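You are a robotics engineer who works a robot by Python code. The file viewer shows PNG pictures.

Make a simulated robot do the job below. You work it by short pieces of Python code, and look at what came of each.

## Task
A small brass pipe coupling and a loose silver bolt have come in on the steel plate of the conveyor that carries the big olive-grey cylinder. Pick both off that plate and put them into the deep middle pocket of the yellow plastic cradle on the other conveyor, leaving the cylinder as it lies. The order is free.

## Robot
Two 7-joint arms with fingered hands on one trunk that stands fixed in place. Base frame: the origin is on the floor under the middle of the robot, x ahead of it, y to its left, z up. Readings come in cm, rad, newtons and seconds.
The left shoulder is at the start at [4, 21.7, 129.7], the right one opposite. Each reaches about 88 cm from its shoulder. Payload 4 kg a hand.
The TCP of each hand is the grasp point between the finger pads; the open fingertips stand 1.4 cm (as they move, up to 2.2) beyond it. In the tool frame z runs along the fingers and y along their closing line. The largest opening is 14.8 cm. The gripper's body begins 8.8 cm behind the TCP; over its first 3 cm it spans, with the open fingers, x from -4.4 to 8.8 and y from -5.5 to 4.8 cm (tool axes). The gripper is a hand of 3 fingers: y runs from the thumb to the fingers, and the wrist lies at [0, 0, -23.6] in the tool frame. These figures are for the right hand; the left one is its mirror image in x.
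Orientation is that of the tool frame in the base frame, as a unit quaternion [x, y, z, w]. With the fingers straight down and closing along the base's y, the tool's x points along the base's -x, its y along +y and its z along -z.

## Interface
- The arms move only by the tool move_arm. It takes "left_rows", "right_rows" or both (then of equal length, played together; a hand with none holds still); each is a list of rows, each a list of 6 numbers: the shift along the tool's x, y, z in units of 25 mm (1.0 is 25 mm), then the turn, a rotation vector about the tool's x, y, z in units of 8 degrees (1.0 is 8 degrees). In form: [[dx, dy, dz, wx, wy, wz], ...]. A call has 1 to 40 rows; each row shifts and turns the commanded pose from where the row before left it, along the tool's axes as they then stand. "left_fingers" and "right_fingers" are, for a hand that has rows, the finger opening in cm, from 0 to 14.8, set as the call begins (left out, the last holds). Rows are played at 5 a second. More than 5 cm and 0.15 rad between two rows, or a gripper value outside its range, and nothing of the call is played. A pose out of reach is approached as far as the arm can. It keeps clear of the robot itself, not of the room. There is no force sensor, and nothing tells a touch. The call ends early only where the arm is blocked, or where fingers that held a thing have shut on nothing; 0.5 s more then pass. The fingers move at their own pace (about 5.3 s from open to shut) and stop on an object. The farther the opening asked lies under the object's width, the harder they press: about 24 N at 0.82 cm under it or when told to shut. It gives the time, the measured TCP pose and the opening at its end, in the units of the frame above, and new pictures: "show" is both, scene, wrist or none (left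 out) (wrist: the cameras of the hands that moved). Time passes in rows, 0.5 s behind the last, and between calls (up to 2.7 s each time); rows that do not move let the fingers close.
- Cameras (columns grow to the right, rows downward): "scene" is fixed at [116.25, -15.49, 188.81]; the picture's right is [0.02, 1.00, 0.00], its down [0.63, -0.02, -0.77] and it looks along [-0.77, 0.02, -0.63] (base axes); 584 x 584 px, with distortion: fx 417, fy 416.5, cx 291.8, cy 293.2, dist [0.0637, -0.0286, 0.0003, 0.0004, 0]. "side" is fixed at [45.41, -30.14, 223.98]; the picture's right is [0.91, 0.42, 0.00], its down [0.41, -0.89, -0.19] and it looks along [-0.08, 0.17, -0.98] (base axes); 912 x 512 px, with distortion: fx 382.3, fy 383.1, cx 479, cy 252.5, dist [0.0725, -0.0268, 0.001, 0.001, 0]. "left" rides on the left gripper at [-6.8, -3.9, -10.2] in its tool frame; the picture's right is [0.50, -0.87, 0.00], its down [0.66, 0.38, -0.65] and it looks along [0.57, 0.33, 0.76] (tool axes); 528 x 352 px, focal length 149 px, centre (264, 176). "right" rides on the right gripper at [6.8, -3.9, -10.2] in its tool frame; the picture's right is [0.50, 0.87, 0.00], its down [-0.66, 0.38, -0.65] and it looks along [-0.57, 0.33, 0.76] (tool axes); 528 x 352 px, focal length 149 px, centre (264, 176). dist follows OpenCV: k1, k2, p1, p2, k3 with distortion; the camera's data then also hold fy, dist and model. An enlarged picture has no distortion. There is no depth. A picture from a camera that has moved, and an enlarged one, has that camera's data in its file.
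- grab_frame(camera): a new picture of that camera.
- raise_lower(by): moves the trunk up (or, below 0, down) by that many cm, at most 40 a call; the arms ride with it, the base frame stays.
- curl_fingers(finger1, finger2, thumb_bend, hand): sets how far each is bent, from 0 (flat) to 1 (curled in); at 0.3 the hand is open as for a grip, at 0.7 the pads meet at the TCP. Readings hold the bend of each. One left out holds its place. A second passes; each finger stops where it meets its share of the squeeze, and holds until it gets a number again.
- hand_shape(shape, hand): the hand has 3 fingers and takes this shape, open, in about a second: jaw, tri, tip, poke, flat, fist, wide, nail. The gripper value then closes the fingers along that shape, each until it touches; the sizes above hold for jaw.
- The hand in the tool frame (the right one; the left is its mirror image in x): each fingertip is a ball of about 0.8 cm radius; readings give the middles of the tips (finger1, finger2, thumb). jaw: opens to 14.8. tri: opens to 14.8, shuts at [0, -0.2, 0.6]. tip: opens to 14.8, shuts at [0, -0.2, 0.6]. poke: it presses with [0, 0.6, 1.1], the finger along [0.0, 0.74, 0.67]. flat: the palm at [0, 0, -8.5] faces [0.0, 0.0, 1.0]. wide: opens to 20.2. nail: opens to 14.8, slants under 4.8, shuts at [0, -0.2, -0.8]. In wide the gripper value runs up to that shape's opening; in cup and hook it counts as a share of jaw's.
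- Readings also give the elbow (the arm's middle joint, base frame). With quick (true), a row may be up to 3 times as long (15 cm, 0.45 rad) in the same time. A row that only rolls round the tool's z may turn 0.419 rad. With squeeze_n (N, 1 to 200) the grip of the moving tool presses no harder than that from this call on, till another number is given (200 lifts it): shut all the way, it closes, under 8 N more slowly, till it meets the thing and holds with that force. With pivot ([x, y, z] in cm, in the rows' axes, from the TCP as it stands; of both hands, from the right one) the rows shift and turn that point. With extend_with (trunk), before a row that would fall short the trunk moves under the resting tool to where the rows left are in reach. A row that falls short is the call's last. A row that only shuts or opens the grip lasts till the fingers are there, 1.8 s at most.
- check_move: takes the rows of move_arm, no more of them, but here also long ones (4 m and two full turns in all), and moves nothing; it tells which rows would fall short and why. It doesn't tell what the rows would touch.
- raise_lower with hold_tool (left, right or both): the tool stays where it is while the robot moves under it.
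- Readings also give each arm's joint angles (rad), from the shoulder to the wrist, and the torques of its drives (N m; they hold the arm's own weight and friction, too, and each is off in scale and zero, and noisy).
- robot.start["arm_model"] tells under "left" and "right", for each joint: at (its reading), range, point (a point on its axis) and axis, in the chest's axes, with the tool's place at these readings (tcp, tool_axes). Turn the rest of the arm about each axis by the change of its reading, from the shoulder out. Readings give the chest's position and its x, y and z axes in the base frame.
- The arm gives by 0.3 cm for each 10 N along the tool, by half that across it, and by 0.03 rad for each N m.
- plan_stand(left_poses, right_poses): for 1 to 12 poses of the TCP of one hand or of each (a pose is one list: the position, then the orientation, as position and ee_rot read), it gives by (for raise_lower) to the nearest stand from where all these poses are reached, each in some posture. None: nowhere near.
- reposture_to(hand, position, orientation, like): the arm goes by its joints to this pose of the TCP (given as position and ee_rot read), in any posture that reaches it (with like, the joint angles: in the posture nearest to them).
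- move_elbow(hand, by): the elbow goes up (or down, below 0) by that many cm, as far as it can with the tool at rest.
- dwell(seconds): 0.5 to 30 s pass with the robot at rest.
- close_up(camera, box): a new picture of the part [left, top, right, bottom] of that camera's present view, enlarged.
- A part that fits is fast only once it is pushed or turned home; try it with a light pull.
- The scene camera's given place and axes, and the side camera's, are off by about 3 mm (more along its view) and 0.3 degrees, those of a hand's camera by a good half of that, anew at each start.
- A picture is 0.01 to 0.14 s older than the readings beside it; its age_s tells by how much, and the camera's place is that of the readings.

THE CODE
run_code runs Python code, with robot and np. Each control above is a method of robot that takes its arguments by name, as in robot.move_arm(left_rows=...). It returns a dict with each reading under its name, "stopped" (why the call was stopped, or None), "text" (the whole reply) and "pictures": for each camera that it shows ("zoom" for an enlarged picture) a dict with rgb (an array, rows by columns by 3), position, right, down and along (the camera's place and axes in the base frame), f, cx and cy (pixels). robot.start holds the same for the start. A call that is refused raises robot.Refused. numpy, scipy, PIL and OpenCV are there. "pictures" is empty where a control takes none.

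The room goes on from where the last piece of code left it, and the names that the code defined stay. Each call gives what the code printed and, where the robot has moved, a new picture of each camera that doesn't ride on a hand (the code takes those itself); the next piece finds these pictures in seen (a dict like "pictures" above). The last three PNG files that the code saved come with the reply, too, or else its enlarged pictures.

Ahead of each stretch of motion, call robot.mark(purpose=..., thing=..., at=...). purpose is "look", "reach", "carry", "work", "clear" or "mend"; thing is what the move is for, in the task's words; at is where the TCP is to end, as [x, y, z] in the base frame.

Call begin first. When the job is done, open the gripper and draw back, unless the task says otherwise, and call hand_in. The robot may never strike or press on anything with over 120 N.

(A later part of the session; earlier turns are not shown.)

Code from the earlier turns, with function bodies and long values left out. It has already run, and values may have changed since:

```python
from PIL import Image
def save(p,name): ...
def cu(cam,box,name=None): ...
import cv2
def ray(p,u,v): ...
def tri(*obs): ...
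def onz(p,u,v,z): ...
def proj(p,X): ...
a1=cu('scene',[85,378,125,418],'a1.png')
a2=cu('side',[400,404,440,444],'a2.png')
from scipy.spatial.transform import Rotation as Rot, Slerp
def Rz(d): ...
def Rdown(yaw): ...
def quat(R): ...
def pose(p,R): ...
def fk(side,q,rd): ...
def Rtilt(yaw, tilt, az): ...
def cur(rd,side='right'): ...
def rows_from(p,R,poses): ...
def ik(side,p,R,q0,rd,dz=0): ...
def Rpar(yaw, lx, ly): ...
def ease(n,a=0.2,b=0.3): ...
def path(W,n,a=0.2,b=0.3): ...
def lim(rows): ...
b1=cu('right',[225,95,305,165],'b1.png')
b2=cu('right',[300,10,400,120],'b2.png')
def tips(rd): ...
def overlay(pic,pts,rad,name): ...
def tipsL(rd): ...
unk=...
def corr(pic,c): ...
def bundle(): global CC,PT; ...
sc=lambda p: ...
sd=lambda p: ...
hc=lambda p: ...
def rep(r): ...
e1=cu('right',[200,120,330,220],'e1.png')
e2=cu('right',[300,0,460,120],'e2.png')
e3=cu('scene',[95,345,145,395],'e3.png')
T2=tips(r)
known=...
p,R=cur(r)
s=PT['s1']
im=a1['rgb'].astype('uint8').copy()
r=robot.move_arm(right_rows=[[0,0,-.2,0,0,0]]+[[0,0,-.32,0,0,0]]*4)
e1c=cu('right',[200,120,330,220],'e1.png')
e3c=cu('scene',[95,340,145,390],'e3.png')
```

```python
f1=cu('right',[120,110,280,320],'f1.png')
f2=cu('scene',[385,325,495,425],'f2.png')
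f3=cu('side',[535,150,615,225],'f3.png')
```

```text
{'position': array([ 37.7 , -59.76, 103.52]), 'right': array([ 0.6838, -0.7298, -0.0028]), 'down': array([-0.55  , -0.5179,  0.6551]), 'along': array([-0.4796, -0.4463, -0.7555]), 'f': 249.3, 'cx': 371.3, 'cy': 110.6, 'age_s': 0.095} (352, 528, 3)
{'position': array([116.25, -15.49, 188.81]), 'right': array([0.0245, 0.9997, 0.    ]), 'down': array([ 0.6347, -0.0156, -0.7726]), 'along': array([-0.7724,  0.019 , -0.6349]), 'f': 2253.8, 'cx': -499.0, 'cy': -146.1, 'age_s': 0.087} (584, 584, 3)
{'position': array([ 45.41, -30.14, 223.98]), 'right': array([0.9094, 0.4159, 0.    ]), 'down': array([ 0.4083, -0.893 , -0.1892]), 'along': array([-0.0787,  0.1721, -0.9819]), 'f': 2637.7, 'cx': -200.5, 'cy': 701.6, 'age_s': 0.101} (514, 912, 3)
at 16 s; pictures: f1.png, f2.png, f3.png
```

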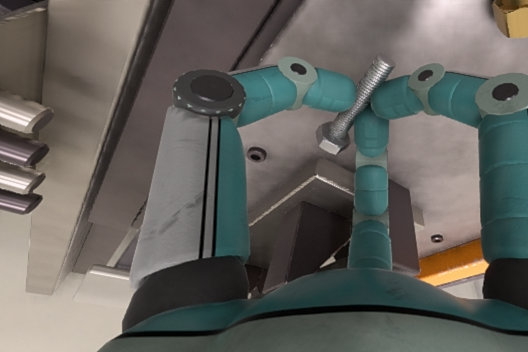

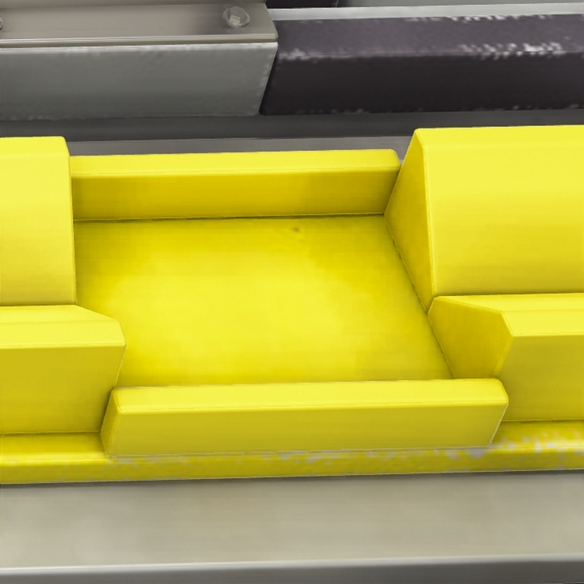

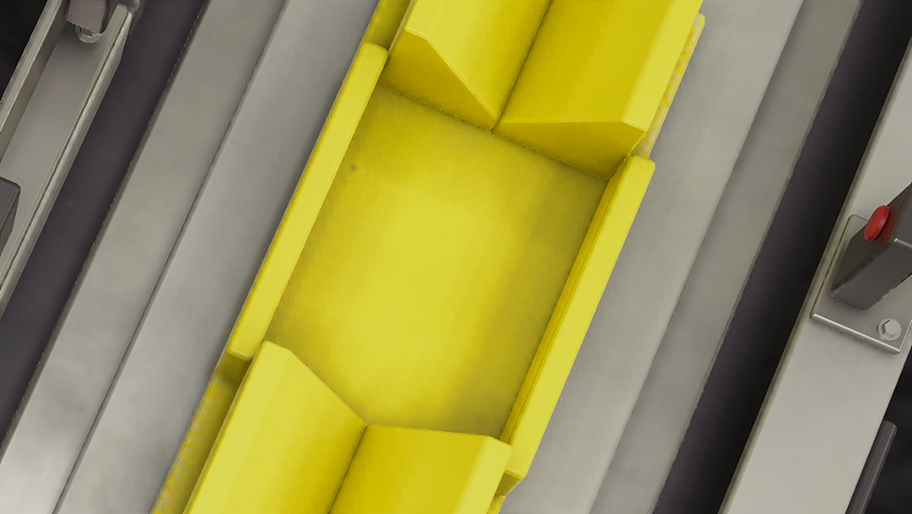

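```python
p,R=cur(r)
tl=lambda X:(R.T@(X-p)).round(2)
for n,o in dict(th_d=((sc(e3c),390,278),(hc(f1),297,69)),th_m=((sc(e3c),445,188),(hc(f1),210,87)),f_d=((sc(e3c),191,386),(hc(f1),425,75)),f_m=((sc(e3c),115,376),(hc(f1),505,92)),btip=((sc(e3c),265,377),(hc(e1c),291,92)),bhead=((sc(e3c),275,208),(hc(e1c),180,256))).items():
    X,e=tri(*o);print(n,tl(X),e)
for n,a,b in [('dot',(296,229),(353,168)),('floor corner',(385,213),(378,84)),('far wall top in R',(399,168),(388,52)),('near wall top out R',(507,403),(654,163)),('near wall top in R',(497,379),(631,155)),('near wall top out L',(118,414),(523,478)),('V bottom R',(435,297),(496,122)),('V near R out',(512,335),(645,127)),('V near R in',(501,313),(621,119)),('V far R out',(416,129),(405,30)),('V near L out',(124,344),(510,446)),('V far L out',(64,137),(265,341)),('V bottom L',(77,305),(367,424))]:
    print(n,*tri((sc(f2),*a),(sd(f3),*b)))
```

```text
th_d [ 0.36 -3.58 -0.97] [0.07, 0.07]
th_m [ 0.73 -5.62 -4.13] [0.05, 0.05]
f_d [ 2.79  1.14 -0.99] [0.06, 0.06]
f_m [ 4.84  1.96 -3.99] [0.07, 0.07]
btip [ 2.07 -0.32 -0.01] [0.04, 0.04]
bhead [-1.17 -1.1  -2.59] [0.02, 0.02]
dot [ 49.07  22.06 111.39] [0.0, 0.0]
floor corner [ 48.56  26.15 111.73] [0.04, 0.04]
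far wall top in R [ 48.31  26.28 114.46] [0.05, 0.05]
near wall top out R [ 60.94  26.39 114.31] [0.04, 0.04]
near wall top in R [ 59.87  26.3  114.45] [0.01, 0.01]
near wall top out L [ 61.01  10.65 114.31] [0.03, 0.03]
V bottom R [ 54.05  26.29 112.51] [0.04, 0.04]
V near R out [ 59.62  26.38 116.95] [0.07, 0.07]
V near R in [ 58.55  26.3  116.99] [0.04, 0.04]
V far R out [ 48.53  26.21 117.15] [0.01, 0.01]
V near L out [ 59.62  10.76 116.96] [0.02, 0.02]
V far L out [ 48.45  10.77 117.05] [0.04, 0.04]
V bottom L [ 54.11  10.77 112.64] [0.03, 0.03]
at 16 s; pictures: none, as the robot has not moved
```

```python
from scipy.spatial import cKDTree
FL=111.4
pts=[]
for y in np.arange(10.7,26.4,.2):
    for xi,xo in ((48.4,47.2),(59.8,61)):
        pts+=[[xi,y,z] for z in np.arange(FL,114.5,.2)]+[[x,y,114.45] for x in np.linspace(xi,xo,6)]
for x in np.arange(48.45,59.7,.2):
    top=min(117.05,112.55+abs(x-54.07))
    for yi,yo in ((10.8,0),(26.25,36)):
        pts+=[[x,yi,z] for z in np.arange(FL,top,.2)]+[[x,y,top] for y in np.linspace(yi,yo,40)]
tree=cKDTree(pts)
def hand_nail(rt,rf):
    S=[]
    for a,rr in ((-90,rt),(30,rf),(150,rf)):
        u=np.array([np.cos(np.radians(a)),np.sin(np.radians(a))])
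        J=np.array([[rr,-.82,.85],[rr+2.0,-1.25,1.0],[5.6+.8*(rr-1.58),-4.1,1.45],[3.5,-10,1.3]])
        for i in range(3):
            for t in np.linspace(0,1,4):
                j=J[i]*(1-t)+J[i+1]*t;S.append([*(u*j[0]),j[1],j[2]])
    S+=[[7.5,-4.3,-11.2,2.2],[0,0,-13,5.3]]
    return np.array(S)
bolt=np.array([[2.0,-.5,-.3,.5],[-2.85,-.5,-.6,.85]])
def clr(S,p,R):
    X=p+S[:,:3]@R.T
    return (tree.query(X)[0]-S[:,3]).min(),(X[:,2]-S[:,3]).min()-FL
H=np.r_[hand_nail(1.58,.9),hand_nail(2.0,2.0)]
def carry(p,y0,P,yw,lx,ly,h=9):
    return [[*p,y0,0,0],[p[0]+3,p[1]+3.5,p[2]+10,y0,0,0],[46,-38,119.5,y0+(yw-y0)*.3,lx*.6,0],[52,-10,124,y0+(yw-y0)*.7,lx,ly*.6],[P[0]-1,P[1]-6,123,yw,lx,ly],[P[0]-.4,P[1]-.3,FL+h,yw,lx,ly]]
for P in ([54,16.8],[54,17.5],[54,21]):
  for tilt,az in ((8,45),(10,45),(12,45),(15,45),(12,35)):
    lx,ly=tilt*np.cos(np.radians(az)),tilt*np.sin(np.radians(az))
    out=[]
    for yw in (135,150,165,180):
        Rr=Rpar(yw,lx,ly);c,f=clr(H,np.array([*P,FL]),Rr);z=FL-f+.05
        c,f=clr(H,np.array([*P,z]),Rr);b=clr(bolt,np.array([*P,z]),Rr)[1]
        out.append((yw,round(float(z),2),round(float(c),1),round(float(b),2)))
    PP=path(carry(p,193,P,165,lx,ly),38)+[(np.array([*P,FL+.3]),Rpar(165,lx,ly))]
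    print(P,tilt,az,out,robot.check_move(right_rows=rows_from(p,R,PP))['text'].split('\n')[0][:150])
```

```text
[54, 16.8] 8 45 [(135, 111.63, -1.1, 0.04), (150, 111.68, -1.2, -0.01), (165, 111.73, -1.1, -0.06), (180, 111.76, -0.9, -0.13)] every row is in reach
[54, 16.8] 10 45 [(135, 111.67, -1.1, 0.09), (150, 111.74, -1.2, 0.03), (165, 111.82, -1.1, -0.01), (180, 111.89, -1.0, -0.06)] every row is in reach
[54, 16.8] 12 45 [(135, 111.71, -1.2, 0.15), (150, 111.82, -1.1, 0.1), (165, 111.95, -1.2, 0.08), (180, 112.03, -1.0, 0.02)] every row is in reach
[54, 16.8] 15 45 [(135, 111.77, -1.2, 0.23), (150, 111.97, -1.1, 0.24), (165, 112.14, -1.2, 0.21), (180, 112.24, -1.2, 0.14)] every row is in reach
[54, 16.8] 12 35 [(135, 111.77, -1.2, 0.1), (150, 111.91, -1.1, 0.09), (165, 112.01, -1.2, 0.04), (180, 112.06, -1.0, -0.03)] every row is in reach
[54, 17.5] 8 45 [(135, 111.63, -1.1, 0.04), (150, 111.68, -1.2, -0.01), (165, 111.73, -1.1, -0.06), (180, 111.76, -0.9, -0.13)] every row is in reach
[54, 17.5] 10 45 [(135, 111.67, -1.1, 0.09), (150, 111.74, -1.2, 0.03), (165, 111.82, -1.1, -0.01), (180, 111.89, -1.0, -0.06)] every row is in reach
[54, 17.5] 12 45 [(135, 111.71, -1.2, 0.15), (150, 111.82, -1.2, 0.1), (165, 111.95, -1.2, 0.08), (180, 112.03, -1.0, 0.02)] every row is in reach
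[54, 17.5] 15 45 [(135, 111.77, -1.2, 0.23), (150, 111.97, -1.1, 0.24), (165, 112.14, -1.3, 0.21), (180, 112.24, -1.2, 0.14)] every row is in reach
[54, 17.5] 12 35 [(135, 111.77, -1.2, 0.1), (150, 111.91, -1.1, 0.09), (165, 112.01, -1.2, 0.04), (180, 112.06, -1.0, -0.03)] every row is in reach
[54, 21] 8 45 [(135, 111.63, -1.1, 0.04), (150, 111.68, -1.2, -0.01), (165, 111.73, -1.1, -0.06), (180, 111.76, -0.9, -0.13)] right hand would fall short: row 38 (row 38: joint 2 at its end (1 is at the shoulder); short by 0.4 cm and 0.0 rad; another posture of the arm reache
[54, 21] 10 45 [(135, 111.67, -1.1, 0.09), (150, 111.74, -1.2, 0.03), (165, 111.82, -1.1, -0.01), (180, 111.89, -1.0, -0.06)] every row is in reach
[54, 21] 12 45 [(135, 111.71, -1.2, 0.15), (150, 111.82, -1.1, 0.1), (165, 111.95, -1.2, 0.08), (180, 112.03, -1.0, 0.02)] every row is in reach
[54, 21] 15 45 [(135, 111.77, -1.2, 0.23), (150, 111.97, -1.1, 0.24), (165, 112.14, -1.2, 0.21), (180, 112.24, -1.2, 0.14)] every row is in reach
[54, 21] 12 35 [(135, 111.77, -1.2, 0.1), (150, 111.91, -1.1, 0.09), (165, 112.01, -1.2, 0.04), (180, 112.06, -1.0, -0.03)] every row is in reach
at 16 s; pictures: scene, side
```

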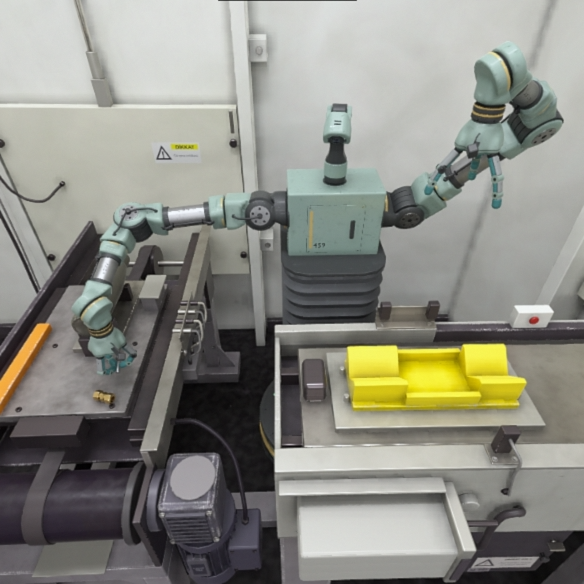

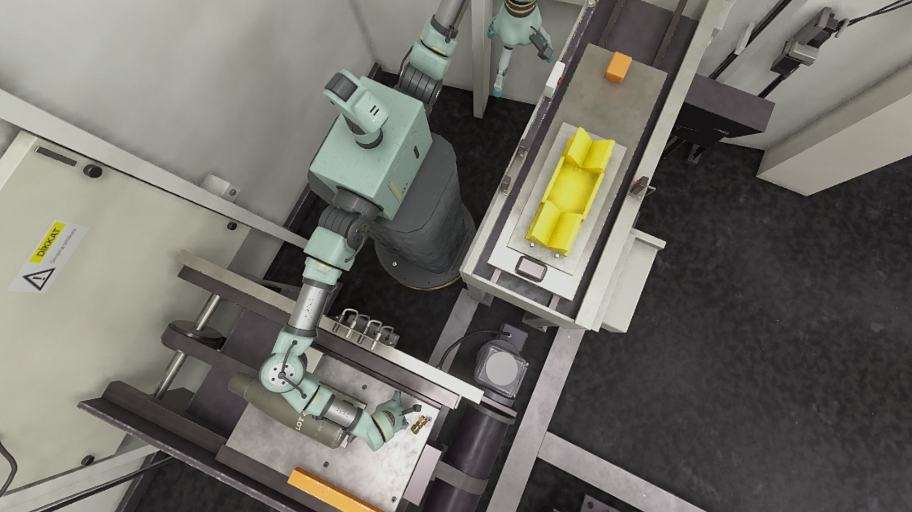

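```python
def inplane(pic,u,v,a,lat,p,R):
    o,d=ray(pic,u,v);o=R.T@(o-p);d=R.T@d
    e=np.array([np.cos(np.radians(a)),np.sin(np.radians(a)),0]);n=np.array([-e[1],e[0],0]);n*=np.sign(o@n)
    X=o+d*(lat-o@n)/(d@n);return round(float(X@e),2),round(float(X[2]),2)
print([inplane(hc(f1),*q,p,R) for q in [(297,69,-90,.9),(210,87,-90,1.2),(173,92,-90,1.1),(245,95,-90,1.1),(425,75,30,.85),(505,92,30,1.0),(476,95,30,.95)]])
def fingerpts(J,a):
    e=np.array([np.cos(np.radians(a)),np.sin(np.radians(a)),0]);n=np.array([-e[1],e[0],0]);P=[]
    for i in range(3):
        for t in np.linspace(0,1,7):
            j=J[i]*(1-t)+J[i+1]*t
            for th in np.linspace(0,2*np.pi,13)[:-1]:
                for s in (-1,1): P.append(e*(j[0]+j[2]*np.cos(th))+n*s*j[3]+[0,0,j[1]+j[2]*np.sin(th)])
    return P
def hand_nail(rt,rf):
    P=[]
    for a,rr,k in ((-90,rt,1.15),(30,rf,1.02),(150,rf,1.02)):
        P+=fingerpts(np.array([[rr,-.82,.8,.4],[rr+2.05,-1.6,.9,.85],[5.6+.75*(rr-1.58),-4.35,k,k],[3.8,-9,1.1,1.1]]),a)
    return np.array(P)
def sdbox(X,lo,hi):
    q=np.maximum(np.array(lo)-X,X-np.array(hi));return np.linalg.norm(np.maximum(q,0),axis=1)+np.minimum(q.max(1),0)
def sdf(X):
    v=(X[:,2]-112.55-abs(X[:,0]-54.07))/2**.5
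    return np.min([sdbox(X,[47.2,10.6,100],[48.4,26.4,114.45]),sdbox(X,[59.8,10.6,100],[61,26.4,114.45]),
      np.maximum(v,sdbox(X,[48.45,-1,100],[59.65,10.8,117.05])),np.maximum(v,sdbox(X,[48.45,26.25,100],[59.65,36,117.05]))],axis=0)
H=np.r_[hand_nail(1.58,.9),hand_nail(1.9,1.9)]
for tilt,az in ((7,45),(9,45),(12,45),(10,70),(14,80)):
  lx,ly=tilt*np.cos(np.radians(az)),tilt*np.sin(np.radians(az))
  for y in (17,19,20.5):
    best=[]
    for yw in range(120,241,10):
        X=H@Rpar(yw,lx,ly).T
        for x in np.arange(53.5,56.6,.25):
            best.append((round(float(sdf(X+[x,y,FL+.5]).min()),2),yw,float(x),round(float(X[:,2].min()+.5),2)))
    print(tilt,az,y,sorted(best)[::-1][:3])
```

```text
[(3.63, -1.84), (5.46, -4.66), (6.05, -5.16), (4.65, -4.36), (3.07, -1.75), (5.08, -4.38), (4.37, -4.0)]
7 45 17 [(0.16, 240, 54.75, 0.32), (0.15, 120, 54.5, 0.32), (0.11, 190, 54.5, 0.28)]
7 45 19 [(0.71, 210, 53.5, 0.28), (0.65, 210, 53.75, 0.28), (0.53, 150, 55.75, 0.32)]
7 45 20.5 [(0.27, 230, 54.25, 0.3), (0.26, 130, 55.0, 0.35), (0.22, 210, 54.25, 0.28)]
9 45 17 [(0.23, 120, 54.75, 0.27), (0.21, 240, 54.75, 0.27), (0.17, 190, 54.5, 0.22)]
9 45 19 [(0.76, 210, 53.75, 0.22), (0.59, 220, 54.0, 0.22), (0.58, 210, 54.0, 0.22)]
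9 45 20.5 [(0.28, 130, 55.25, 0.3), (0.27, 120, 54.75, 0.27), (0.26, 230, 54.5, 0.24)]
12 45 17 [(0.15, 120, 54.75, 0.18), (0.13, 240, 54.75, 0.18), (0.08, 190, 54.75, 0.12)]
12 45 19 [(0.76, 210, 54.0, 0.12), (0.57, 210, 53.75, 0.12), (0.52, 210, 54.25, 0.12)]
12 45 20.5 [(0.38, 210, 54.25, 0.12), (0.32, 230, 54.5, 0.15), (0.32, 220, 54.5, 0.13)]
10 70 17 [(0.15, 170, 54.75, 0.25), (0.14, 240, 54.25, 0.19), (0.14, 120, 54.25, 0.19)]
10 70 19 [(0.67, 210, 53.5, 0.18), (0.51, 220, 53.5, 0.19), (0.49, 220, 53.75, 0.19)]
10 70 20.5 [(0.47, 140, 55.25, 0.22), (0.45, 210, 53.75, 0.18), (0.43, 220, 53.75, 0.19)]
14 80 17 [(-0.04, 170, 54.5, 0.21), (-0.05, 190, 54.25, 0.11), (-0.05, 190, 54.0, 0.11)]
14 80 19 [(0.57, 220, 53.5, 0.05), (0.56, 140, 55.25, 0.07), (0.49, 210, 53.5, 0.05)]
14 80 20.5 [(0.62, 220, 53.5, 0.05), (0.56, 140, 55.25, 0.07), (0.49, 210, 53.5, 0.05)]
at 16 s; pictures: none, as the robot has not moved
```

```python
def hand_jaw(rt,rf):
    P=[]
    for a,rr,k in ((-90,rt,1.15),(30,rf,1.02),(150,rf,1.02)):
        P+=fingerpts(np.array([[rr,.6,.8,.4],[rr+1.3,-1.25,.9,.85],[5.2+.6*(rr-2.7),-4.4,k,k],[3.8,-9,1.1,1.1]]),a)
    return np.array(P)
HJ=np.r_[hand_jaw(2.9,2.1),hand_jaw(3.5,3.5)]
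for tilt,az in ((6,45),(8,30)):
  lx,ly=tilt*np.cos(np.radians(az)),tilt*np.sin(np.radians(az))
  for y in (16.5,17,17.5,18,18.5):
    best=[]
    for yw in range(120,241,10):
        X=H@Rpar(yw,lx,ly).T
        for x in np.arange(53,56.6,.25):
            best.append((round(float(sdf(X+[x,y,FL+.8]).min()),2),yw,float(x)))
    b=sorted(best)[::-1][:3]
    PP=path(carry(p,193,[b[0][2],y],b[0][1],lx,ly),38)+[(np.array([b[0][2],y,FL+.8]),Rpar(b[0][1],lx,ly))]
    print('bolt',tilt,az,y,b,robot.check_move(right_rows=rows_from(p,R,PP))['text'].split('\n')[0][:130])
for tilt,az in ((14,50),(16,65)):
  lx,ly=tilt*np.cos(np.radians(az)),tilt*np.sin(np.radians(az))
  for y in (21,22,22.5):
    best=[]
    for yw in range(0,241,10):
        X=HJ@Rpar(yw,lx,ly).T
        best.append(max((round(float(sdf(X+[x,y,FL+2.2]).min()),2),yw,float(x)) for x in np.arange(52.5,56.6,.25)))
    print('coup',tilt,az,y,sorted(best)[::-1][:6])
```

```text
bolt 6 45 16.5 [(0.25, 120, 54.25), (0.21, 190, 54.25), (0.2, 180, 54.5)] every row is in reach
bolt 6 45 17 [(0.41, 120, 54.5), (0.37, 240, 54.5), (0.35, 190, 54.25)] every row is in reach
bolt 6 45 17.5 [(0.49, 200, 54.0), (0.49, 200, 53.75), (0.44, 160, 55.25)] every row is in reach
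bolt 6 45 18 [(0.63, 220, 53.75), (0.56, 140, 55.25), (0.53, 220, 54.0)] every row is in reach
bolt 6 45 18.5 [(0.94, 210, 53.5), (0.78, 210, 53.75), (0.75, 150, 55.5)] every row is in reach
bolt 8 30 16.5 [(0.24, 190, 54.5), (0.22, 190, 54.75), (0.22, 180, 54.75)] every row is in reach
bolt 8 30 17 [(0.32, 120, 54.75), (0.3, 190, 54.5), (0.26, 170, 55.0)] every row is in reach
bolt 8 30 17.5 [(0.52, 200, 54.25), (0.44, 200, 54.0), (0.4, 160, 55.5)] every row is in reach
bolt 8 30 18 [(0.62, 220, 54.0), (0.57, 220, 54.25), (0.57, 200, 54.25)] every row is in reach
bolt 8 30 18.5 [(0.97, 210, 53.75), (0.78, 210, 54.0), (0.74, 210, 53.5)] every row is in reach
coup 14 50 21 [(0.7, 230, 54.25), (0.7, 110, 54.25), (0.62, 20, 55.5), (0.58, 240, 54.75), (0.58, 120, 54.75), (0.58, 0, 54.75)]
coup 14 50 22 [(0.58, 240, 54.75), (0.58, 120, 54.75), (0.58, 0, 54.75), (0.23, 10, 55.5), (0.2, 130, 54.5), (0.09, 180, 54.25)]
coup 14 50 22.5 [(0.31, 120, 55.0), (0.31, 0, 55.0), (0.17, 240, 55.0), (-0.05, 190, 54.75), (-0.05, 70, 54.75), (-0.1, 180, 54.25)]
coup 16 65 21 [(0.78, 20, 55.5), (0.75, 140, 55.5), (0.73, 130, 55.0), (0.73, 10, 55.0), (0.7, 100, 53.75), (0.68, 230, 54.0)]
coup 16 65 22 [(0.62, 120, 54.5), (0.62, 0, 54.5), (0.59, 240, 54.5), (0.4, 10, 55.25), (0.36, 130, 55.25), (0.29, 110, 54.5)]
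coup 16 65 22.5 [(0.47, 120, 54.75), (0.47, 0, 54.75), (0.45, 240, 54.75), (0.06, 190, 54.5), (0.06, 70, 54.5), (0.02, 180, 54.25)]
at 16 s; pictures: scene, side
```

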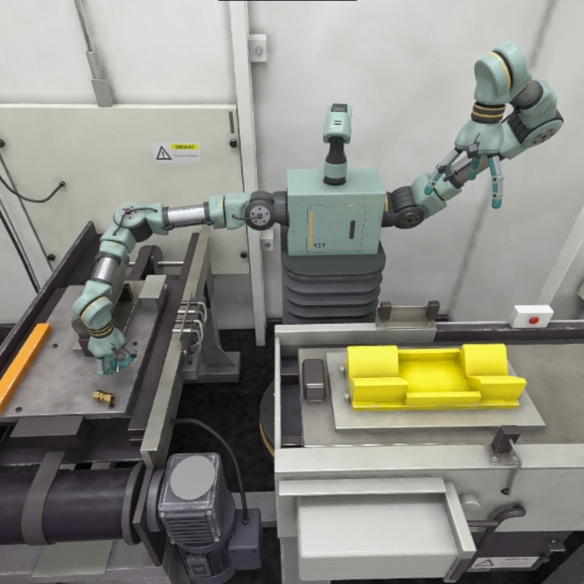

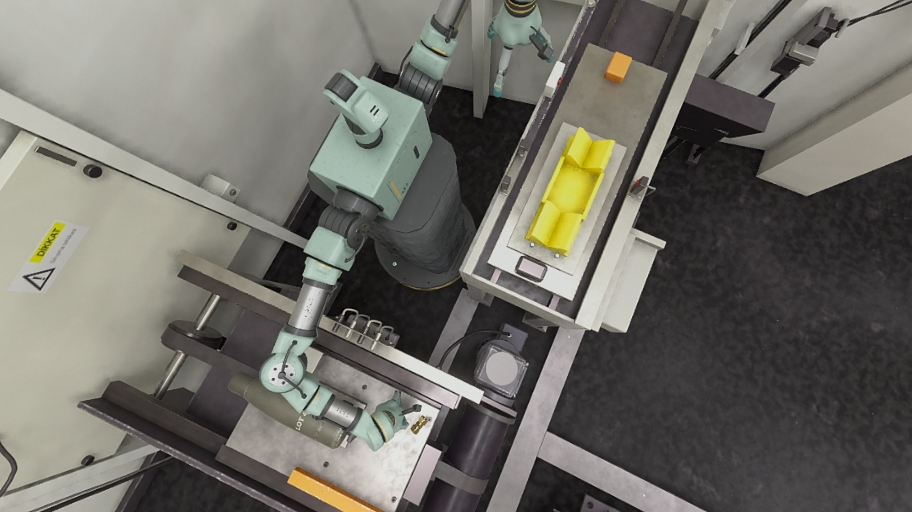

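```python
rng=np.random.default_rng(0)
H=np.r_[hand_nail(1.58,.9),hand_nail(1.8,1.8)]
Hs=H[(H[:,2]>-6.5)];HJs=HJ[HJ[:,2]>-6]
boltS=np.array([[x,-.5,-.3-.06*(2-x),.5] for x in np.linspace(1.8,-2.3,6)]+[[-2.7,-.5,-.6,.9]])
coupS=np.array([[x,-.9,.4,1.45] for x in np.linspace(-1.7,1.7,5)])
sh=np.array([3.9,-21.6,129.7])
def wr(P,Rr):
    w=P-23.6*Rr[:,2];return np.linalg.norm(w-[37.7,-7.3,131])
print(wr(np.array([54,21,111.7]),Rpar(7.07,7.07,7.07)),wr(np.array([53.5,18.5,112.2]),Rpar(0,4.2,4.2)),wr(np.array([53.6,20.7,120.4]),Rpar(0,5.66,5.66)))
BL=[];CL=[]
for i in range(30000):
    x,y,yw,lx,ly=rng.uniform([52,14.5,100,-4,-4],[57,23,250,14,16])
    Rr=Rpar(yw,lx,ly);X=boltS[:,:3]@Rr.T;z=FL-(X[:,2]-boltS[:,3]).min()+.3;P=np.array([x,y,z])
    if wr(P,Rr)>28.3: continue
    Y=Hs@Rr.T+P
    if Y[:,2].min()<FL+.2: continue
    c=sdf(Y).min()
    if c>.4: BL.append((c,(x,y,z,yw,lx,ly),X+P))
for i in range(30000):
    x,y,yw,lx,ly=rng.uniform([52,14.5,-10,-4,-4],[57.5,23,200,18,18])
    Rr=Rpar(yw,lx,ly);X=coupS[:,:3]@Rr.T;z=FL-(X[:,2]-coupS[:,3]).min()+.3;P=np.array([x,y,z])
    if wr(P,Rr)>28.3: continue
    Y=HJs@Rr.T+P
    if Y[:,2].min()<FL+.2: continue
    c=sdf(Y).min()
    if c>.4: CL.append((c,(x,y,z,yw,lx,ly),X+P,Y[Y[:,2]<FL+3.2]))
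print(len(BL),len(CL))
BX=np.array([b[2] for b in BL]);Bc=np.array([b[0] for b in BL]);res=[]
for c,q,X,Y in CL:
    d1=(cKDTree(Y).query(BX)[0]-boltS[:,3]).min(1);d2=(cKDTree(X).query(BX)[0]-boltS[:,3]-1.45).min(1)
    s=np.min([Bc,d1,d2,np.full(len(Bc),c)],0);i=s.argmax();res.append((s[i],np.round(BL[i][1],1).tolist(),np.round(q,1).tolist(),np.round([Bc[i],c,d1[i],d2[i]],2).tolist()))
for x in sorted(res)[::-1][:14]:print(x)
```

```text
28.990704291621533 28.273805042945472 31.72787313298307
491 398
(np.float64(0.6901853078050306), [55.3, 22.3, 112.9, 241.7, 9.2, 15.4], [55.7, 18.1, 113.9, 35.8, 14.8, 5.2], [0.69, 0.71, 0.78, 1.62])
(np.float64(0.681767807932879), [53.9, 20.4, 112.3, 123.9, -3.9, 15.2], [54.7, 17.6, 114.1, -4.4, 13.9, 7.2], [0.68, 0.73, 0.75, 0.86])
(np.float64(0.681767807932879), [53.9, 20.4, 112.3, 123.9, -3.9, 15.2], [54.5, 17.8, 114.1, -9.8, 14.6, 5.6], [0.68, 0.75, 0.7, 0.79])
(np.float64(0.6814180586587554), [55.3, 22.3, 112.9, 241.7, 9.2, 15.4], [55.4, 18.0, 113.9, 30.8, 9.4, 6.8], [0.69, 0.77, 0.68, 1.42])
(np.float64(0.6540248429847569), [55.3, 22.3, 112.9, 241.7, 9.2, 15.4], [55.6, 17.7, 114.0, 26.2, 12.8, 7.7], [0.69, 0.65, 0.72, 1.76])
(np.float64(0.6336746162447587), [55.3, 22.3, 112.9, 241.7, 9.2, 15.4], [55.5, 17.6, 114.0, 30.4, 15.4, 5.5], [0.69, 0.63, 1.05, 1.9])
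(np.float64(0.6264995064524422), [54.2, 20.8, 112.2, 121.8, 1.3, 15.6], [55.8, 17.9, 114.1, 18.3, 15.7, 8.2], [0.63, 0.67, 0.66, 0.93])
(np.float64(0.6264995064524422), [54.2, 20.8, 112.2, 121.8, 1.3, 15.6], [55.1, 17.9, 114.0, 4.8, 10.3, 8.3], [0.63, 0.63, 0.78, 0.83])
(np.float64(0.6264995064524422), [54.2, 20.8, 112.2, 121.8, 1.3, 15.6], [54.9, 17.9, 114.0, 3.2, 9.7, 12.8], [0.63, 0.69, 0.79, 0.75])
(np.float64(0.6193185812573141), [54.1, 20.9, 112.2, 100.1, 8.5, 13.5], [54.7, 17.7, 113.9, 1.6, 8.8, 5.3], [0.62, 0.68, 0.82, 0.68])
(np.float64(0.6113231107967719), [55.3, 22.3, 112.9, 241.7, 9.2, 15.4], [55.1, 17.6, 113.9, 21.8, 9.0, 7.6], [0.69, 0.61, 0.7, 1.5])
(np.float64(0.6052757450350984), [54.2, 20.8, 112.2, 121.8, 1.3, 15.6], [55.5, 17.4, 113.9, 14.0, 14.5, 0.8], [0.63, 0.61, 0.98, 1.29])
(np.float64(0.5986684276543741), [54.3, 19.3, 112.2, 129.3, -2.8, 12.7], [55.0, 17.0, 114.0, -5.1, 17.1, -2.4], [0.64, 0.6, 0.66, 0.69])
(np.float64(0.5920064201960633), [54.2, 20.8, 112.2, 121.8, 1.3, 15.6], [54.9, 17.7, 114.1, -7.9, 12.3, 13.9], [0.63, 0.59, 0.88, 0.94])
at 16 s; pictures: none, as the robot has not moved
```

```python
def carry(p,y0,P,yw,lx,ly,h=7):
    return [[*p,y0,0,0],[p[0]+3,p[1]+3.5,p[2]+10,y0,0,0],[45,-38,118.5,y0+(yw-y0)*.3,6,0],[51.5,-10,123,y0+(yw-y0)*.7,max(lx,8),ly*.7],[P[0]-.8,P[1]-7.5,122,yw,lx+1,ly+1],[P[0]-.2,P[1]-1.3,FL+h,yw,lx,ly]]
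for y in (20.8,21.5):
  for lx,ly in ((3,17),(6,17),(6,20),(9,16)):
    best=[]
    for yw in range(100,141,5):
        Rr=Rpar(yw,lx,ly);X=boltS[:,:3]@Rr.T;Y=Hs@Rr.T
        z=FL+max(-(X[:,2]-boltS[:,3]).min()+.2,-Y[:,2].min()+.2)
        for x in np.arange(53,56.6,.2):
            best.append((round(float(sdf(Y+[x,y,z]).min()),2),yw,round(float(x),1),round(float(z),2),round(float(z-FL+(X[:,2]-boltS[:,3]).min()),2)))
    b=max(best)
    PP=path(carry(p,193,[b[2],y],b[1],lx,ly),38)+[(np.array([b[2],y,b[3]]),Rpar(b[1],lx,ly))]
    print(y,lx,ly,b,lim(rows_from(p,R,PP[:-1])),robot.check_move(right_rows=rows_from(p,R,PP))['text'].split('\n')[0][:130])
```

```text
20.8 3 17 (0.88, 100, 53.4, 112.25, 0.2) (np.float64(3.77), np.float64(0.101)) every row is in reach
20.8 6 17 (0.91, 100, 53.6, 112.21, 0.2) (np.float64(3.77), np.float64(0.1)) every row is in reach
20.8 6 20 (1.04, 100, 53.6, 112.38, 0.28) (np.float64(3.77), np.float64(0.101)) every row is in reach
20.8 9 16 (0.9, 100, 54.0, 112.2, 0.26) (np.float64(3.77), np.float64(0.099)) every row is in reach
21.5 3 17 (0.69, 105, 53.6, 112.22, 0.2) (np.float64(3.79), np.float64(0.094)) every row is in reach
21.5 6 17 (0.7, 110, 54.2, 112.18, 0.24) (np.float64(3.79), np.float64(0.088)) every row is in reach
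21.5 6 20 (0.89, 105, 53.8, 112.37, 0.31) (np.float64(3.79), np.float64(0.094)) every row is in reach
21.5 9 16 (0.68, 110, 54.4, 112.19, 0.33) (np.float64(3.8), np.float64(0.087)) every row is in reach
at 16 s; pictures: scene, side
```

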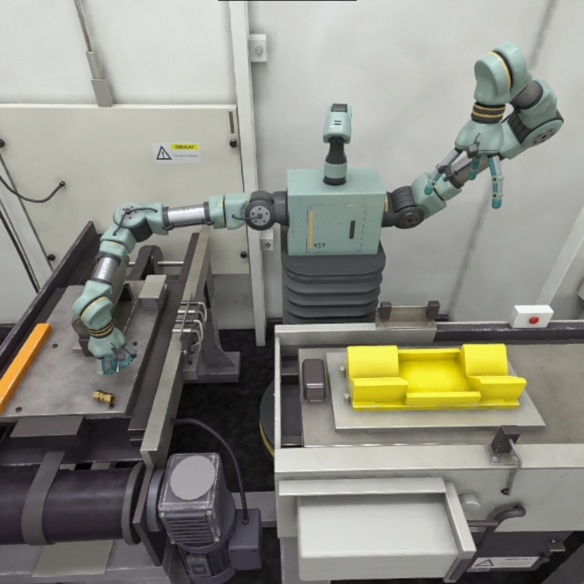

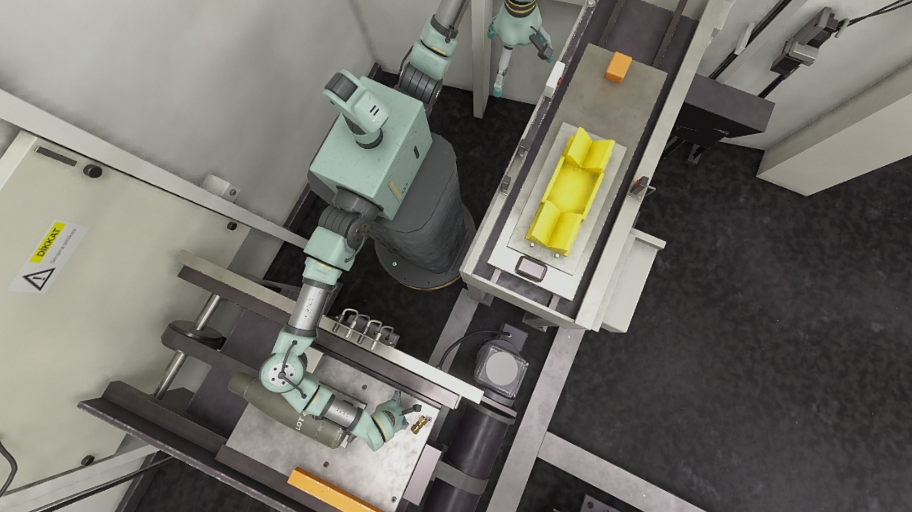

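```python
PB=np.array([53.9,21.5,112.4]);RB=Rpar(107,6,20)
PP=path(carry(p,193,PB,107,6,20,h=6),40,.15,.3)
cam=np.array([[7.5,-4.3,-11.2]])
print(min(sdf(H@R2.T+p2).min() for p2,R2 in PP),sdf(H@RB.T+PB).min(),sdf(cam@RB.T+PB))
rr=rows_from(p,R,PP);print(lim(rr));ck=robot.check_move(right_rows=rr);print(ck['text'])
if ck['text'].startswith('every'):
    robot.mark(purpose='carry',thing='silver bolt',at=PB.tolist())
    r=robot.move_arm(right_rows=rr);rep(r)
    g1=cu('right',[110,40,420,250],'g1.png')
    g2=cu('scene',[365,305,495,425],'g2.png')
    g3=cu('side',[535,150,615,235],'g3.png')
```

```text
2.6819433417225405 0.8680105366084986 [4.60107942]
(np.float64(3.52), np.float64(0.085))
every row is in reach
right fingertips at the last pose, as now bent (base frame): [[53.4, 19.0, 117.5], [53.1, 20.3, 118.0], [55.2, 20.3, 118.1]]
time_s 25.8
stopped None
right_position [53.88, 20.17, 117.02]
right_ee_rot [0.79, -0.586, -0.06, -0.17]
right_finger_gap 0.92
right_bend [0.74, 0.75, 0.59]
right_fingertips [[0.76, 0.57, -0.88], [-0.61, 0.46, -0.8], [0.01, -1.58, -0.87]]
right_joint angles [1.553, -0.194, -1.157, 1.082, -2.393, 1.901, 0.328]
right_joint torques [19.05, -0.66, 6.21, 0.93, 0.02, -0.15, 0.03]
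right_elbow [39.19, -11.76, 130.32]
chest position [0.44, 0.22, 129.65]
{'position': array([ 58.38,  11.52, 125.31]), 'right': array([-0.6654, -0.675 , -0.3188]), 'down': array([-0.6279,  0.275 ,  0.7281]), 'along': array([-0.4039,  0.6846, -0.6068]), 'f': 249.3, 'cx': 262.3, 'cy': 228.0, 'age_s': 0.079} (352, 528, 3)
{'position': array([116.25, -15.49, 188.81]), 'right': array([0.0245, 0.9997, 0.    ]), 'down': array([ 0.6347, -0.0156, -0.7726]), 'along': array([-0.7724,  0.019 , -0.6349]), 'f': 1905.2, 'cx': -331.9, 'cy': -33.7, 'age_s': 0.105} (584, 584, 3)
{'position': array([ 45.41, -30.14, 223.98]), 'right': array([0.9094, 0.4159, 0.    ]), 'down': array([ 0.4083, -0.893 , -0.1892]), 'along': array([-0.0787,  0.1721, -0.9819]), 'f': 2329.7, 'cx': -123.9, 'cy': 619.7, 'age_s': 0.085} (514, 912, 3)
at 26 s; pictures: scene, side, g1.png, g2.png, g3.png
```

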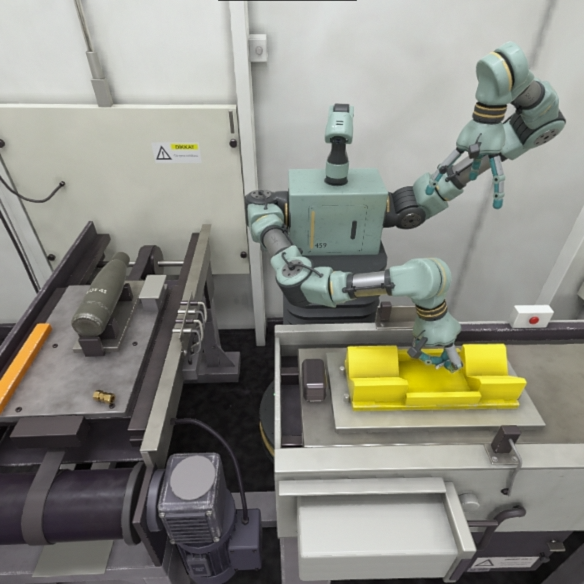

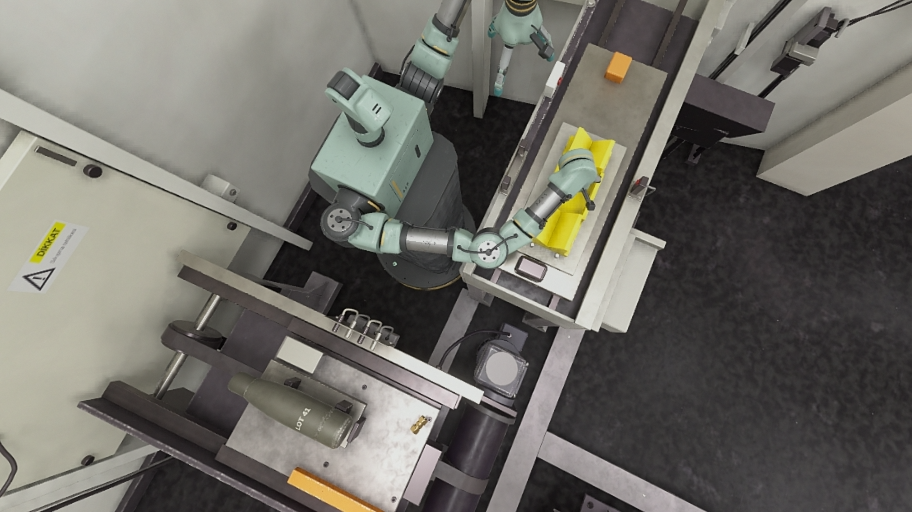

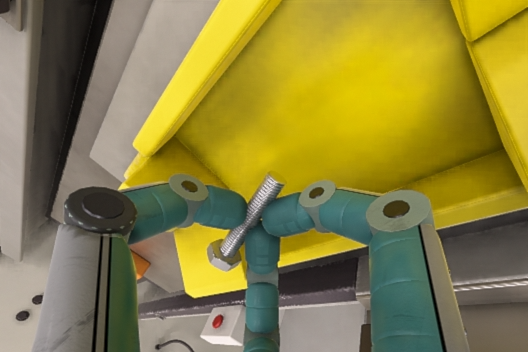

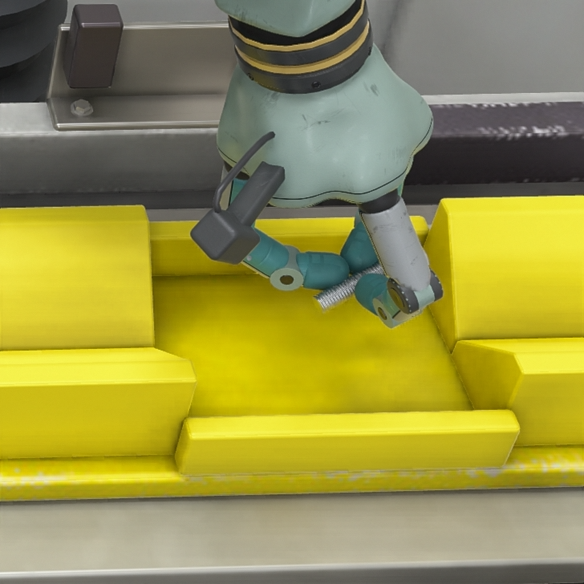

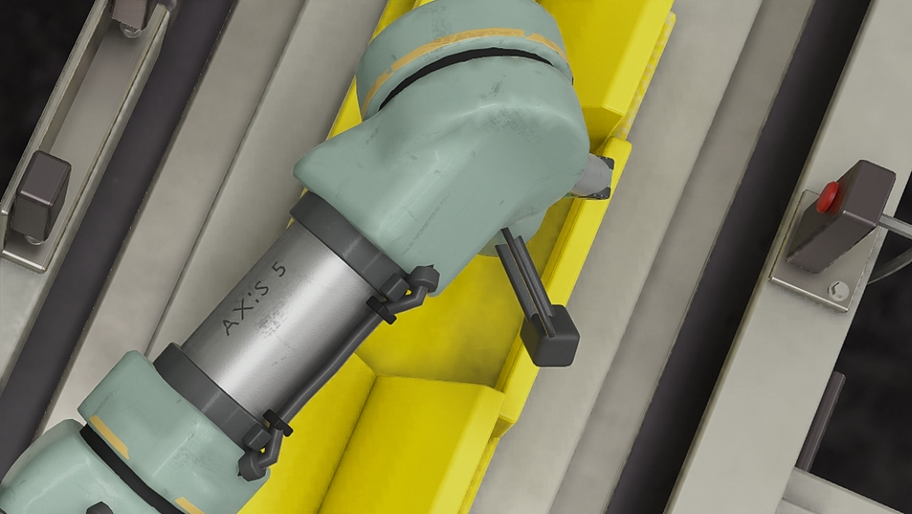

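```python
def lines(pic,L,name):
    im=np.ascontiguousarray(pic['rgb']).astype('uint8').copy();im=cv2.resize(im,None,fx=2,fy=2)
    for a,b in L:
        cv2.line(im,tuple(int(v) for v in proj(pic,a)*2),tuple(int(v) for v in proj(pic,b)*2),(255,0,0),1)
    Image.fromarray(im).save(name)
L=[([48.4,10.8,FL],[48.4,26.25,FL]),([59.8,10.8,FL],[59.8,26.25,FL]),([48.4,10.8,FL],[59.8,10.8,FL]),([48.4,26.25,FL],[59.8,26.25,FL]),([48.4,10.8,114.45],[48.4,26.25,114.45]),([59.8,12,114.45],[59.8,26.25,114.45]),([54.07,10.8,112.55],[49.57,10.8,117.05]),([54.07,26.25,112.55],[58.57,26.25,117.05])]
lines(hc(g1),L,'o1.png')
print(tri((sc(f2),77,305),(sd(f3),367,424),(hc(g1),470,42)))
print(onz(hc(g1),175,137,FL),onz(hc(g1),504,148,FL))
```

```text
(array([ 54.08,  10.71, 112.74]), [0.11, 0.03, 0.13])
[ 59.36  26.28 111.4 ] [ 48.08  10.68 111.4 ]
at 26 s; pictures: o1.png
```

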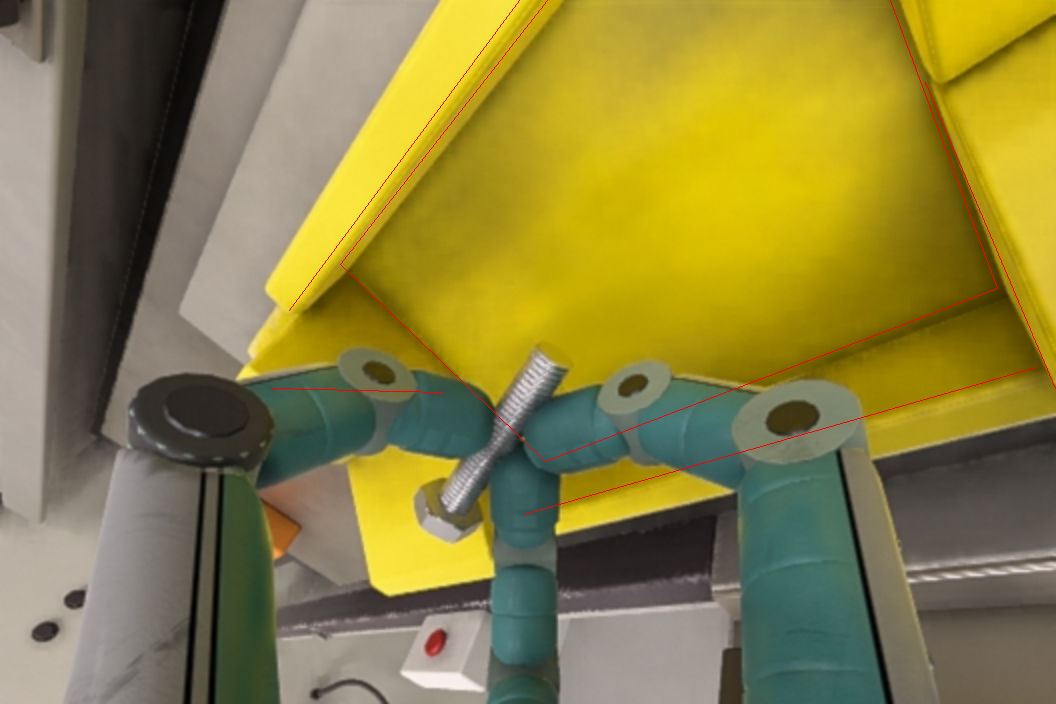

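```python
p,R=cur(r);PB=np.array([53.75,21.5,112.4])
def line(p,R,p2,R2,n,a=.25,b=.5):
    sl=Slerp([0,1],Rot.from_matrix([R,R2]))
    return [(p+(np.array(p2)-p)*t,sl(min(t,1)).as_matrix()) for t in ease(n,a,b)]
PP=line(p,R,PB,RB,7)
print([round(float(sdf(H@R2.T+p2+[.2,0,0]).min()),2) for p2,R2 in PP])
r=robot.move_arm(right_rows=rows_from(p,R,PP));rep(r)
g1=cu('right',[110,40,420,250],'g0.png')
if r['stopped'] is None:
    robot.mark(purpose='clear',thing='silver bolt',at=PB.tolist())
    r=robot.move_arm(right_rows=[[0]*6],right_fingers=2.0);rep(r)
g1=cu('right',[110,40,420,250],'g1.png')
g2=cu('scene',[385,325,495,425],'g2.png')
```

```text
[2.41, 2.32, 2.13, 1.67, 1.27, 1.01, 0.91]
time_s 27.8
stopped None
right_position [53.74, 21.6, 112.38]
right_ee_rot [0.79, -0.586, -0.061, -0.169]
right_finger_gap 0.92
right_bend [0.74, 0.75, 0.59]
right_fingertips [[0.76, 0.57, -0.88], [-0.61, 0.46, -0.8], [0.01, -1.58, -0.87]]
right_joint angles [1.494, -0.213, -1.229, 1.07, -2.361, 1.787, 0.384]
right_joint torques [19.27, -0.35, 5.87, 1.3, 0.03, -0.34, 0.05]
right_elbow [38.9, -11.18, 127.98]
chest position [0.51, 0.29, 129.51]
{'position': array([ 58.18,  12.91, 120.71]), 'right': array([-0.6671, -0.6742, -0.3169]), 'down': array([-0.626 ,  0.2768,  0.7291]), 'along': array([-0.4038,  0.6847, -0.6068]), 'f': 249.3, 'cx': 262.3, 'cy': 228.0, 'age_s': 0.08} (352, 528, 3)
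time_s 28.8
stopped None
right_position [53.74, 21.58, 112.4]
right_ee_rot [0.79, -0.586, -0.061, -0.169]
right_finger_gap 1.88
right_bend [0.7, 0.7, 0.58]
right_fingertips [[1.56, 0.88, -0.74], [-1.57, 0.84, -0.75], [-0.02, -1.85, -0.76]]
right_joint angles [1.494, -0.213, -1.229, 1.07, -2.361, 1.787, 0.384]
right_joint torques [18.58, -0.83, 5.91, 1.26, -0.05, -0.24, 0.0]
right_elbow [39.24, -11.2, 128.1]
chest position [0.51, 0.3, 129.52]
{'position': array([ 58.19,  12.89, 120.74]), 'right': array([-0.6671, -0.6742, -0.3167]), 'down': array([-0.6259,  0.277 ,  0.7291]), 'along': array([-0.4038,  0.6846, -0.6068]), 'f': 249.3, 'cx': 262.3, 'cy': 228.0, 'age_s': 0.078} (352, 528, 3)
{'position': array([116.25, -15.49, 188.81]), 'right': array([0.0245, 0.9997, 0.    ]), 'down': array([ 0.6347, -0.0156, -0.7726]), 'along': array([-0.7724,  0.019 , -0.6349]), 'f': 2253.8, 'cx': -499.0, 'cy': -146.1, 'age_s': 0.104} (584, 584, 3)
at 29 s; pictures: scene, side, g0.png, g1.png, g2.png
```

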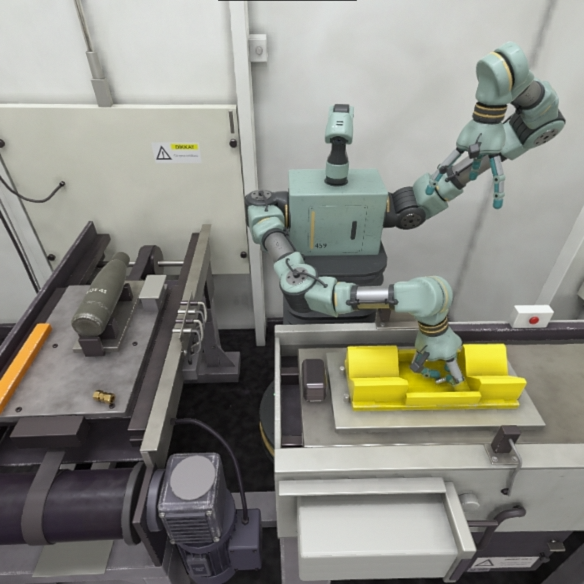

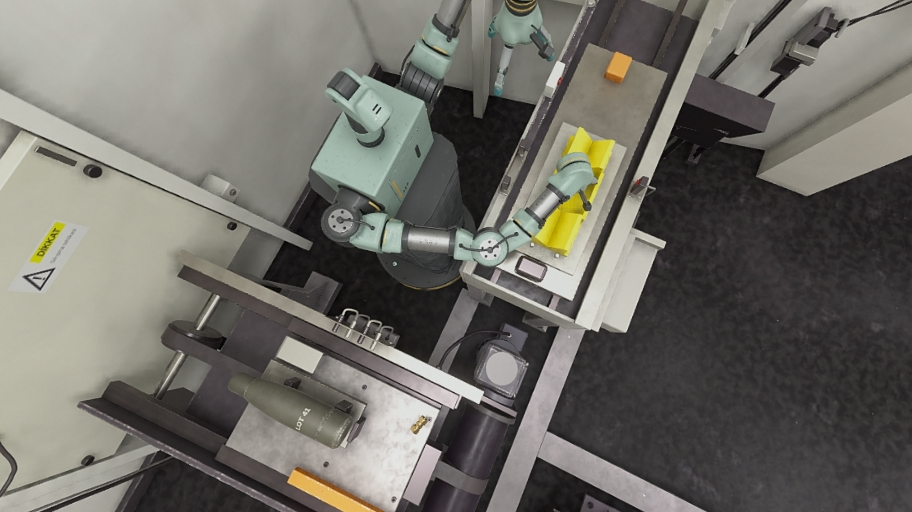

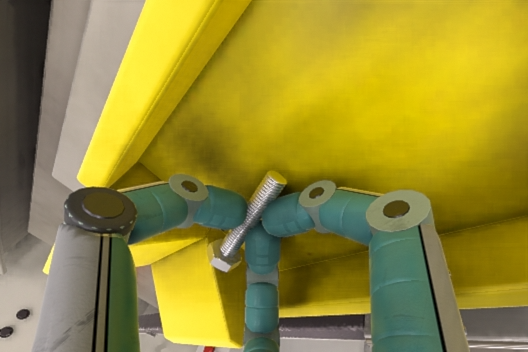

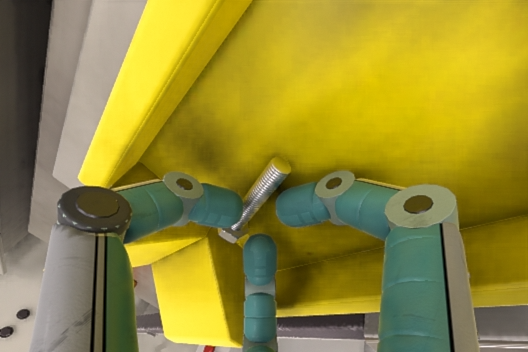

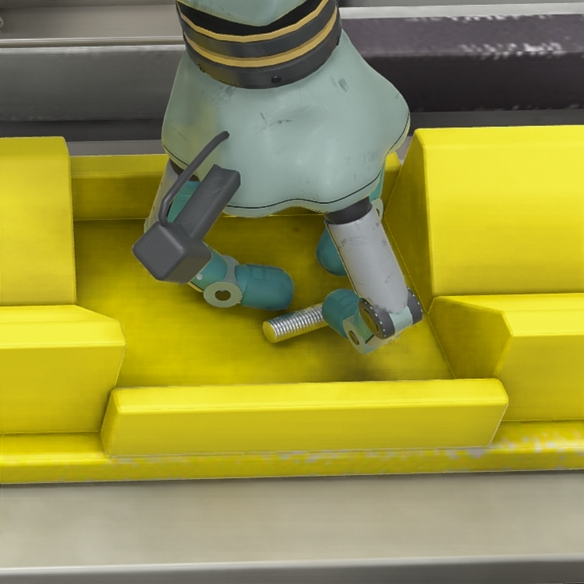

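```python
print(tri((sc(g2),270,332),(hc(g1),281,166)))
bt2=onz(hc(g1),281,166,FL+.55);bh2=onz(hc(g1),233,229,FL+.9);print(bt2,bh2)
BS=np.array([[*(bt2+(bh2-bt2)*t),.5] for t in np.linspace(0,.9,7)]+[[*bh2,.9]])
HN=np.r_[hand_nail(2.9,2.1),hand_nail(3.2,3.2)];HN=HN[HN[:,2]>-6.5]
def search(Hh,cS,drop,n=12000,yr=(-10,200)):
    out=[]
    def sc_(q):
        x,y,yw,lx,ly=q
        Rr=Rpar(yw,lx,ly);X=cS[:,:3]@Rr.T;z=FL-(X[:,2]-cS[:,3]).min()+drop;P=np.array([x,y,z])
        if wr(P,Rr)>28.6 or np.hypot(lx,ly)>16: return -9,z
        Y=Hh@Rr.T+P;lo=Y[Y[:,2]<FL+4]
        d1=(np.linalg.norm(lo[:,None]-BS[None,:,:3],axis=2)-BS[:,3]).min()
        d2=(np.linalg.norm((X+P)[:,None]-BS[None,:,:3],axis=2)-BS[:,3]).min()-1.6
        return min(sdf(Y).min(),d1,d2,Y[:,2].min()-FL+.4),z
    for i in range(n):
        q=rng.uniform([52,14.5,yr[0],-4,-4],[57.5,19,yr[1],16,16]);out.append((sc_(q)[0],q))
    out.sort(key=lambda t:-t[0]);res=[]
    for s,q in out[:8]:
        for i in range(500):
            q2=q+rng.normal(size=5)*[.1,.1,2,.7,.7];s2=sc_(q2)[0]
            if s2>s:s,q=s2,q2
        res.append((round(float(s),2),q.round(1).tolist(),round(float(sc_(q)[1]),2)))
    return sorted(res)[::-1]
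cN=coupS.copy();cN[:,2]=-1.0
for x in search(HN,cN,.3):print('nail',x)
for x in search(HJs,coupS,.3):print('jaw',x)
```

```text
(array([ 54.65,  19.29, 111.22]), [0.02, 0.02])
[ 54.91  18.81 111.95] [ 53.27  24.04 112.3 ]
nail (0.08, [54.8, 18.1, -2.8, 8.5, 10.8], 112.59)
nail (0.05, [55.7, 15.7, 180.0, 14.1, -5.0], 112.68)
nail (0.05, [54.5, 18.2, -0.9, 5.2, 12.2], 112.52)
nail (0.04, [54.5, 18.2, -0.7, 5.9, 13.6], 112.56)
nail (0.02, [55.1, 16.4, 189.6, 15.0, -3.2], 112.69)
nail (-0.0, [56.1, 18.5, 17.9, 11.7, 6.2], 112.6)
nail (-0.03, [55.6, 18.4, 19.0, 7.7, 6.9], 112.51)
nail (-0.08, [54.2, 17.5, -2.1, 2.8, 8.6], 112.37)
jaw (0.75, [54.6, 17.3, -5.8, 12.5, 5.2], 113.99)
jaw (0.74, [55.4, 17.4, 31.1, 10.2, 1.3], 113.76)
jaw (0.74, [55.4, 17.4, 29.8, 10.5, 1.2], 113.76)
jaw (0.74, [55.3, 17.3, 32.4, 9.9, 0.9], 113.73)
jaw (0.73, [55.6, 17.4, 30.0, 11.0, 1.8], 113.79)
jaw (0.73, [55.6, 17.4, 29.2, 10.1, 0.9], 113.75)
jaw (0.72, [54.5, 17.3, -9.2, 11.5, 2.3], 113.93)
jaw (0.7, [55.4, 17.5, 30.1, 12.1, 4.2], 113.87)
at 29 s; pictures: none, as the robot has not moved
```

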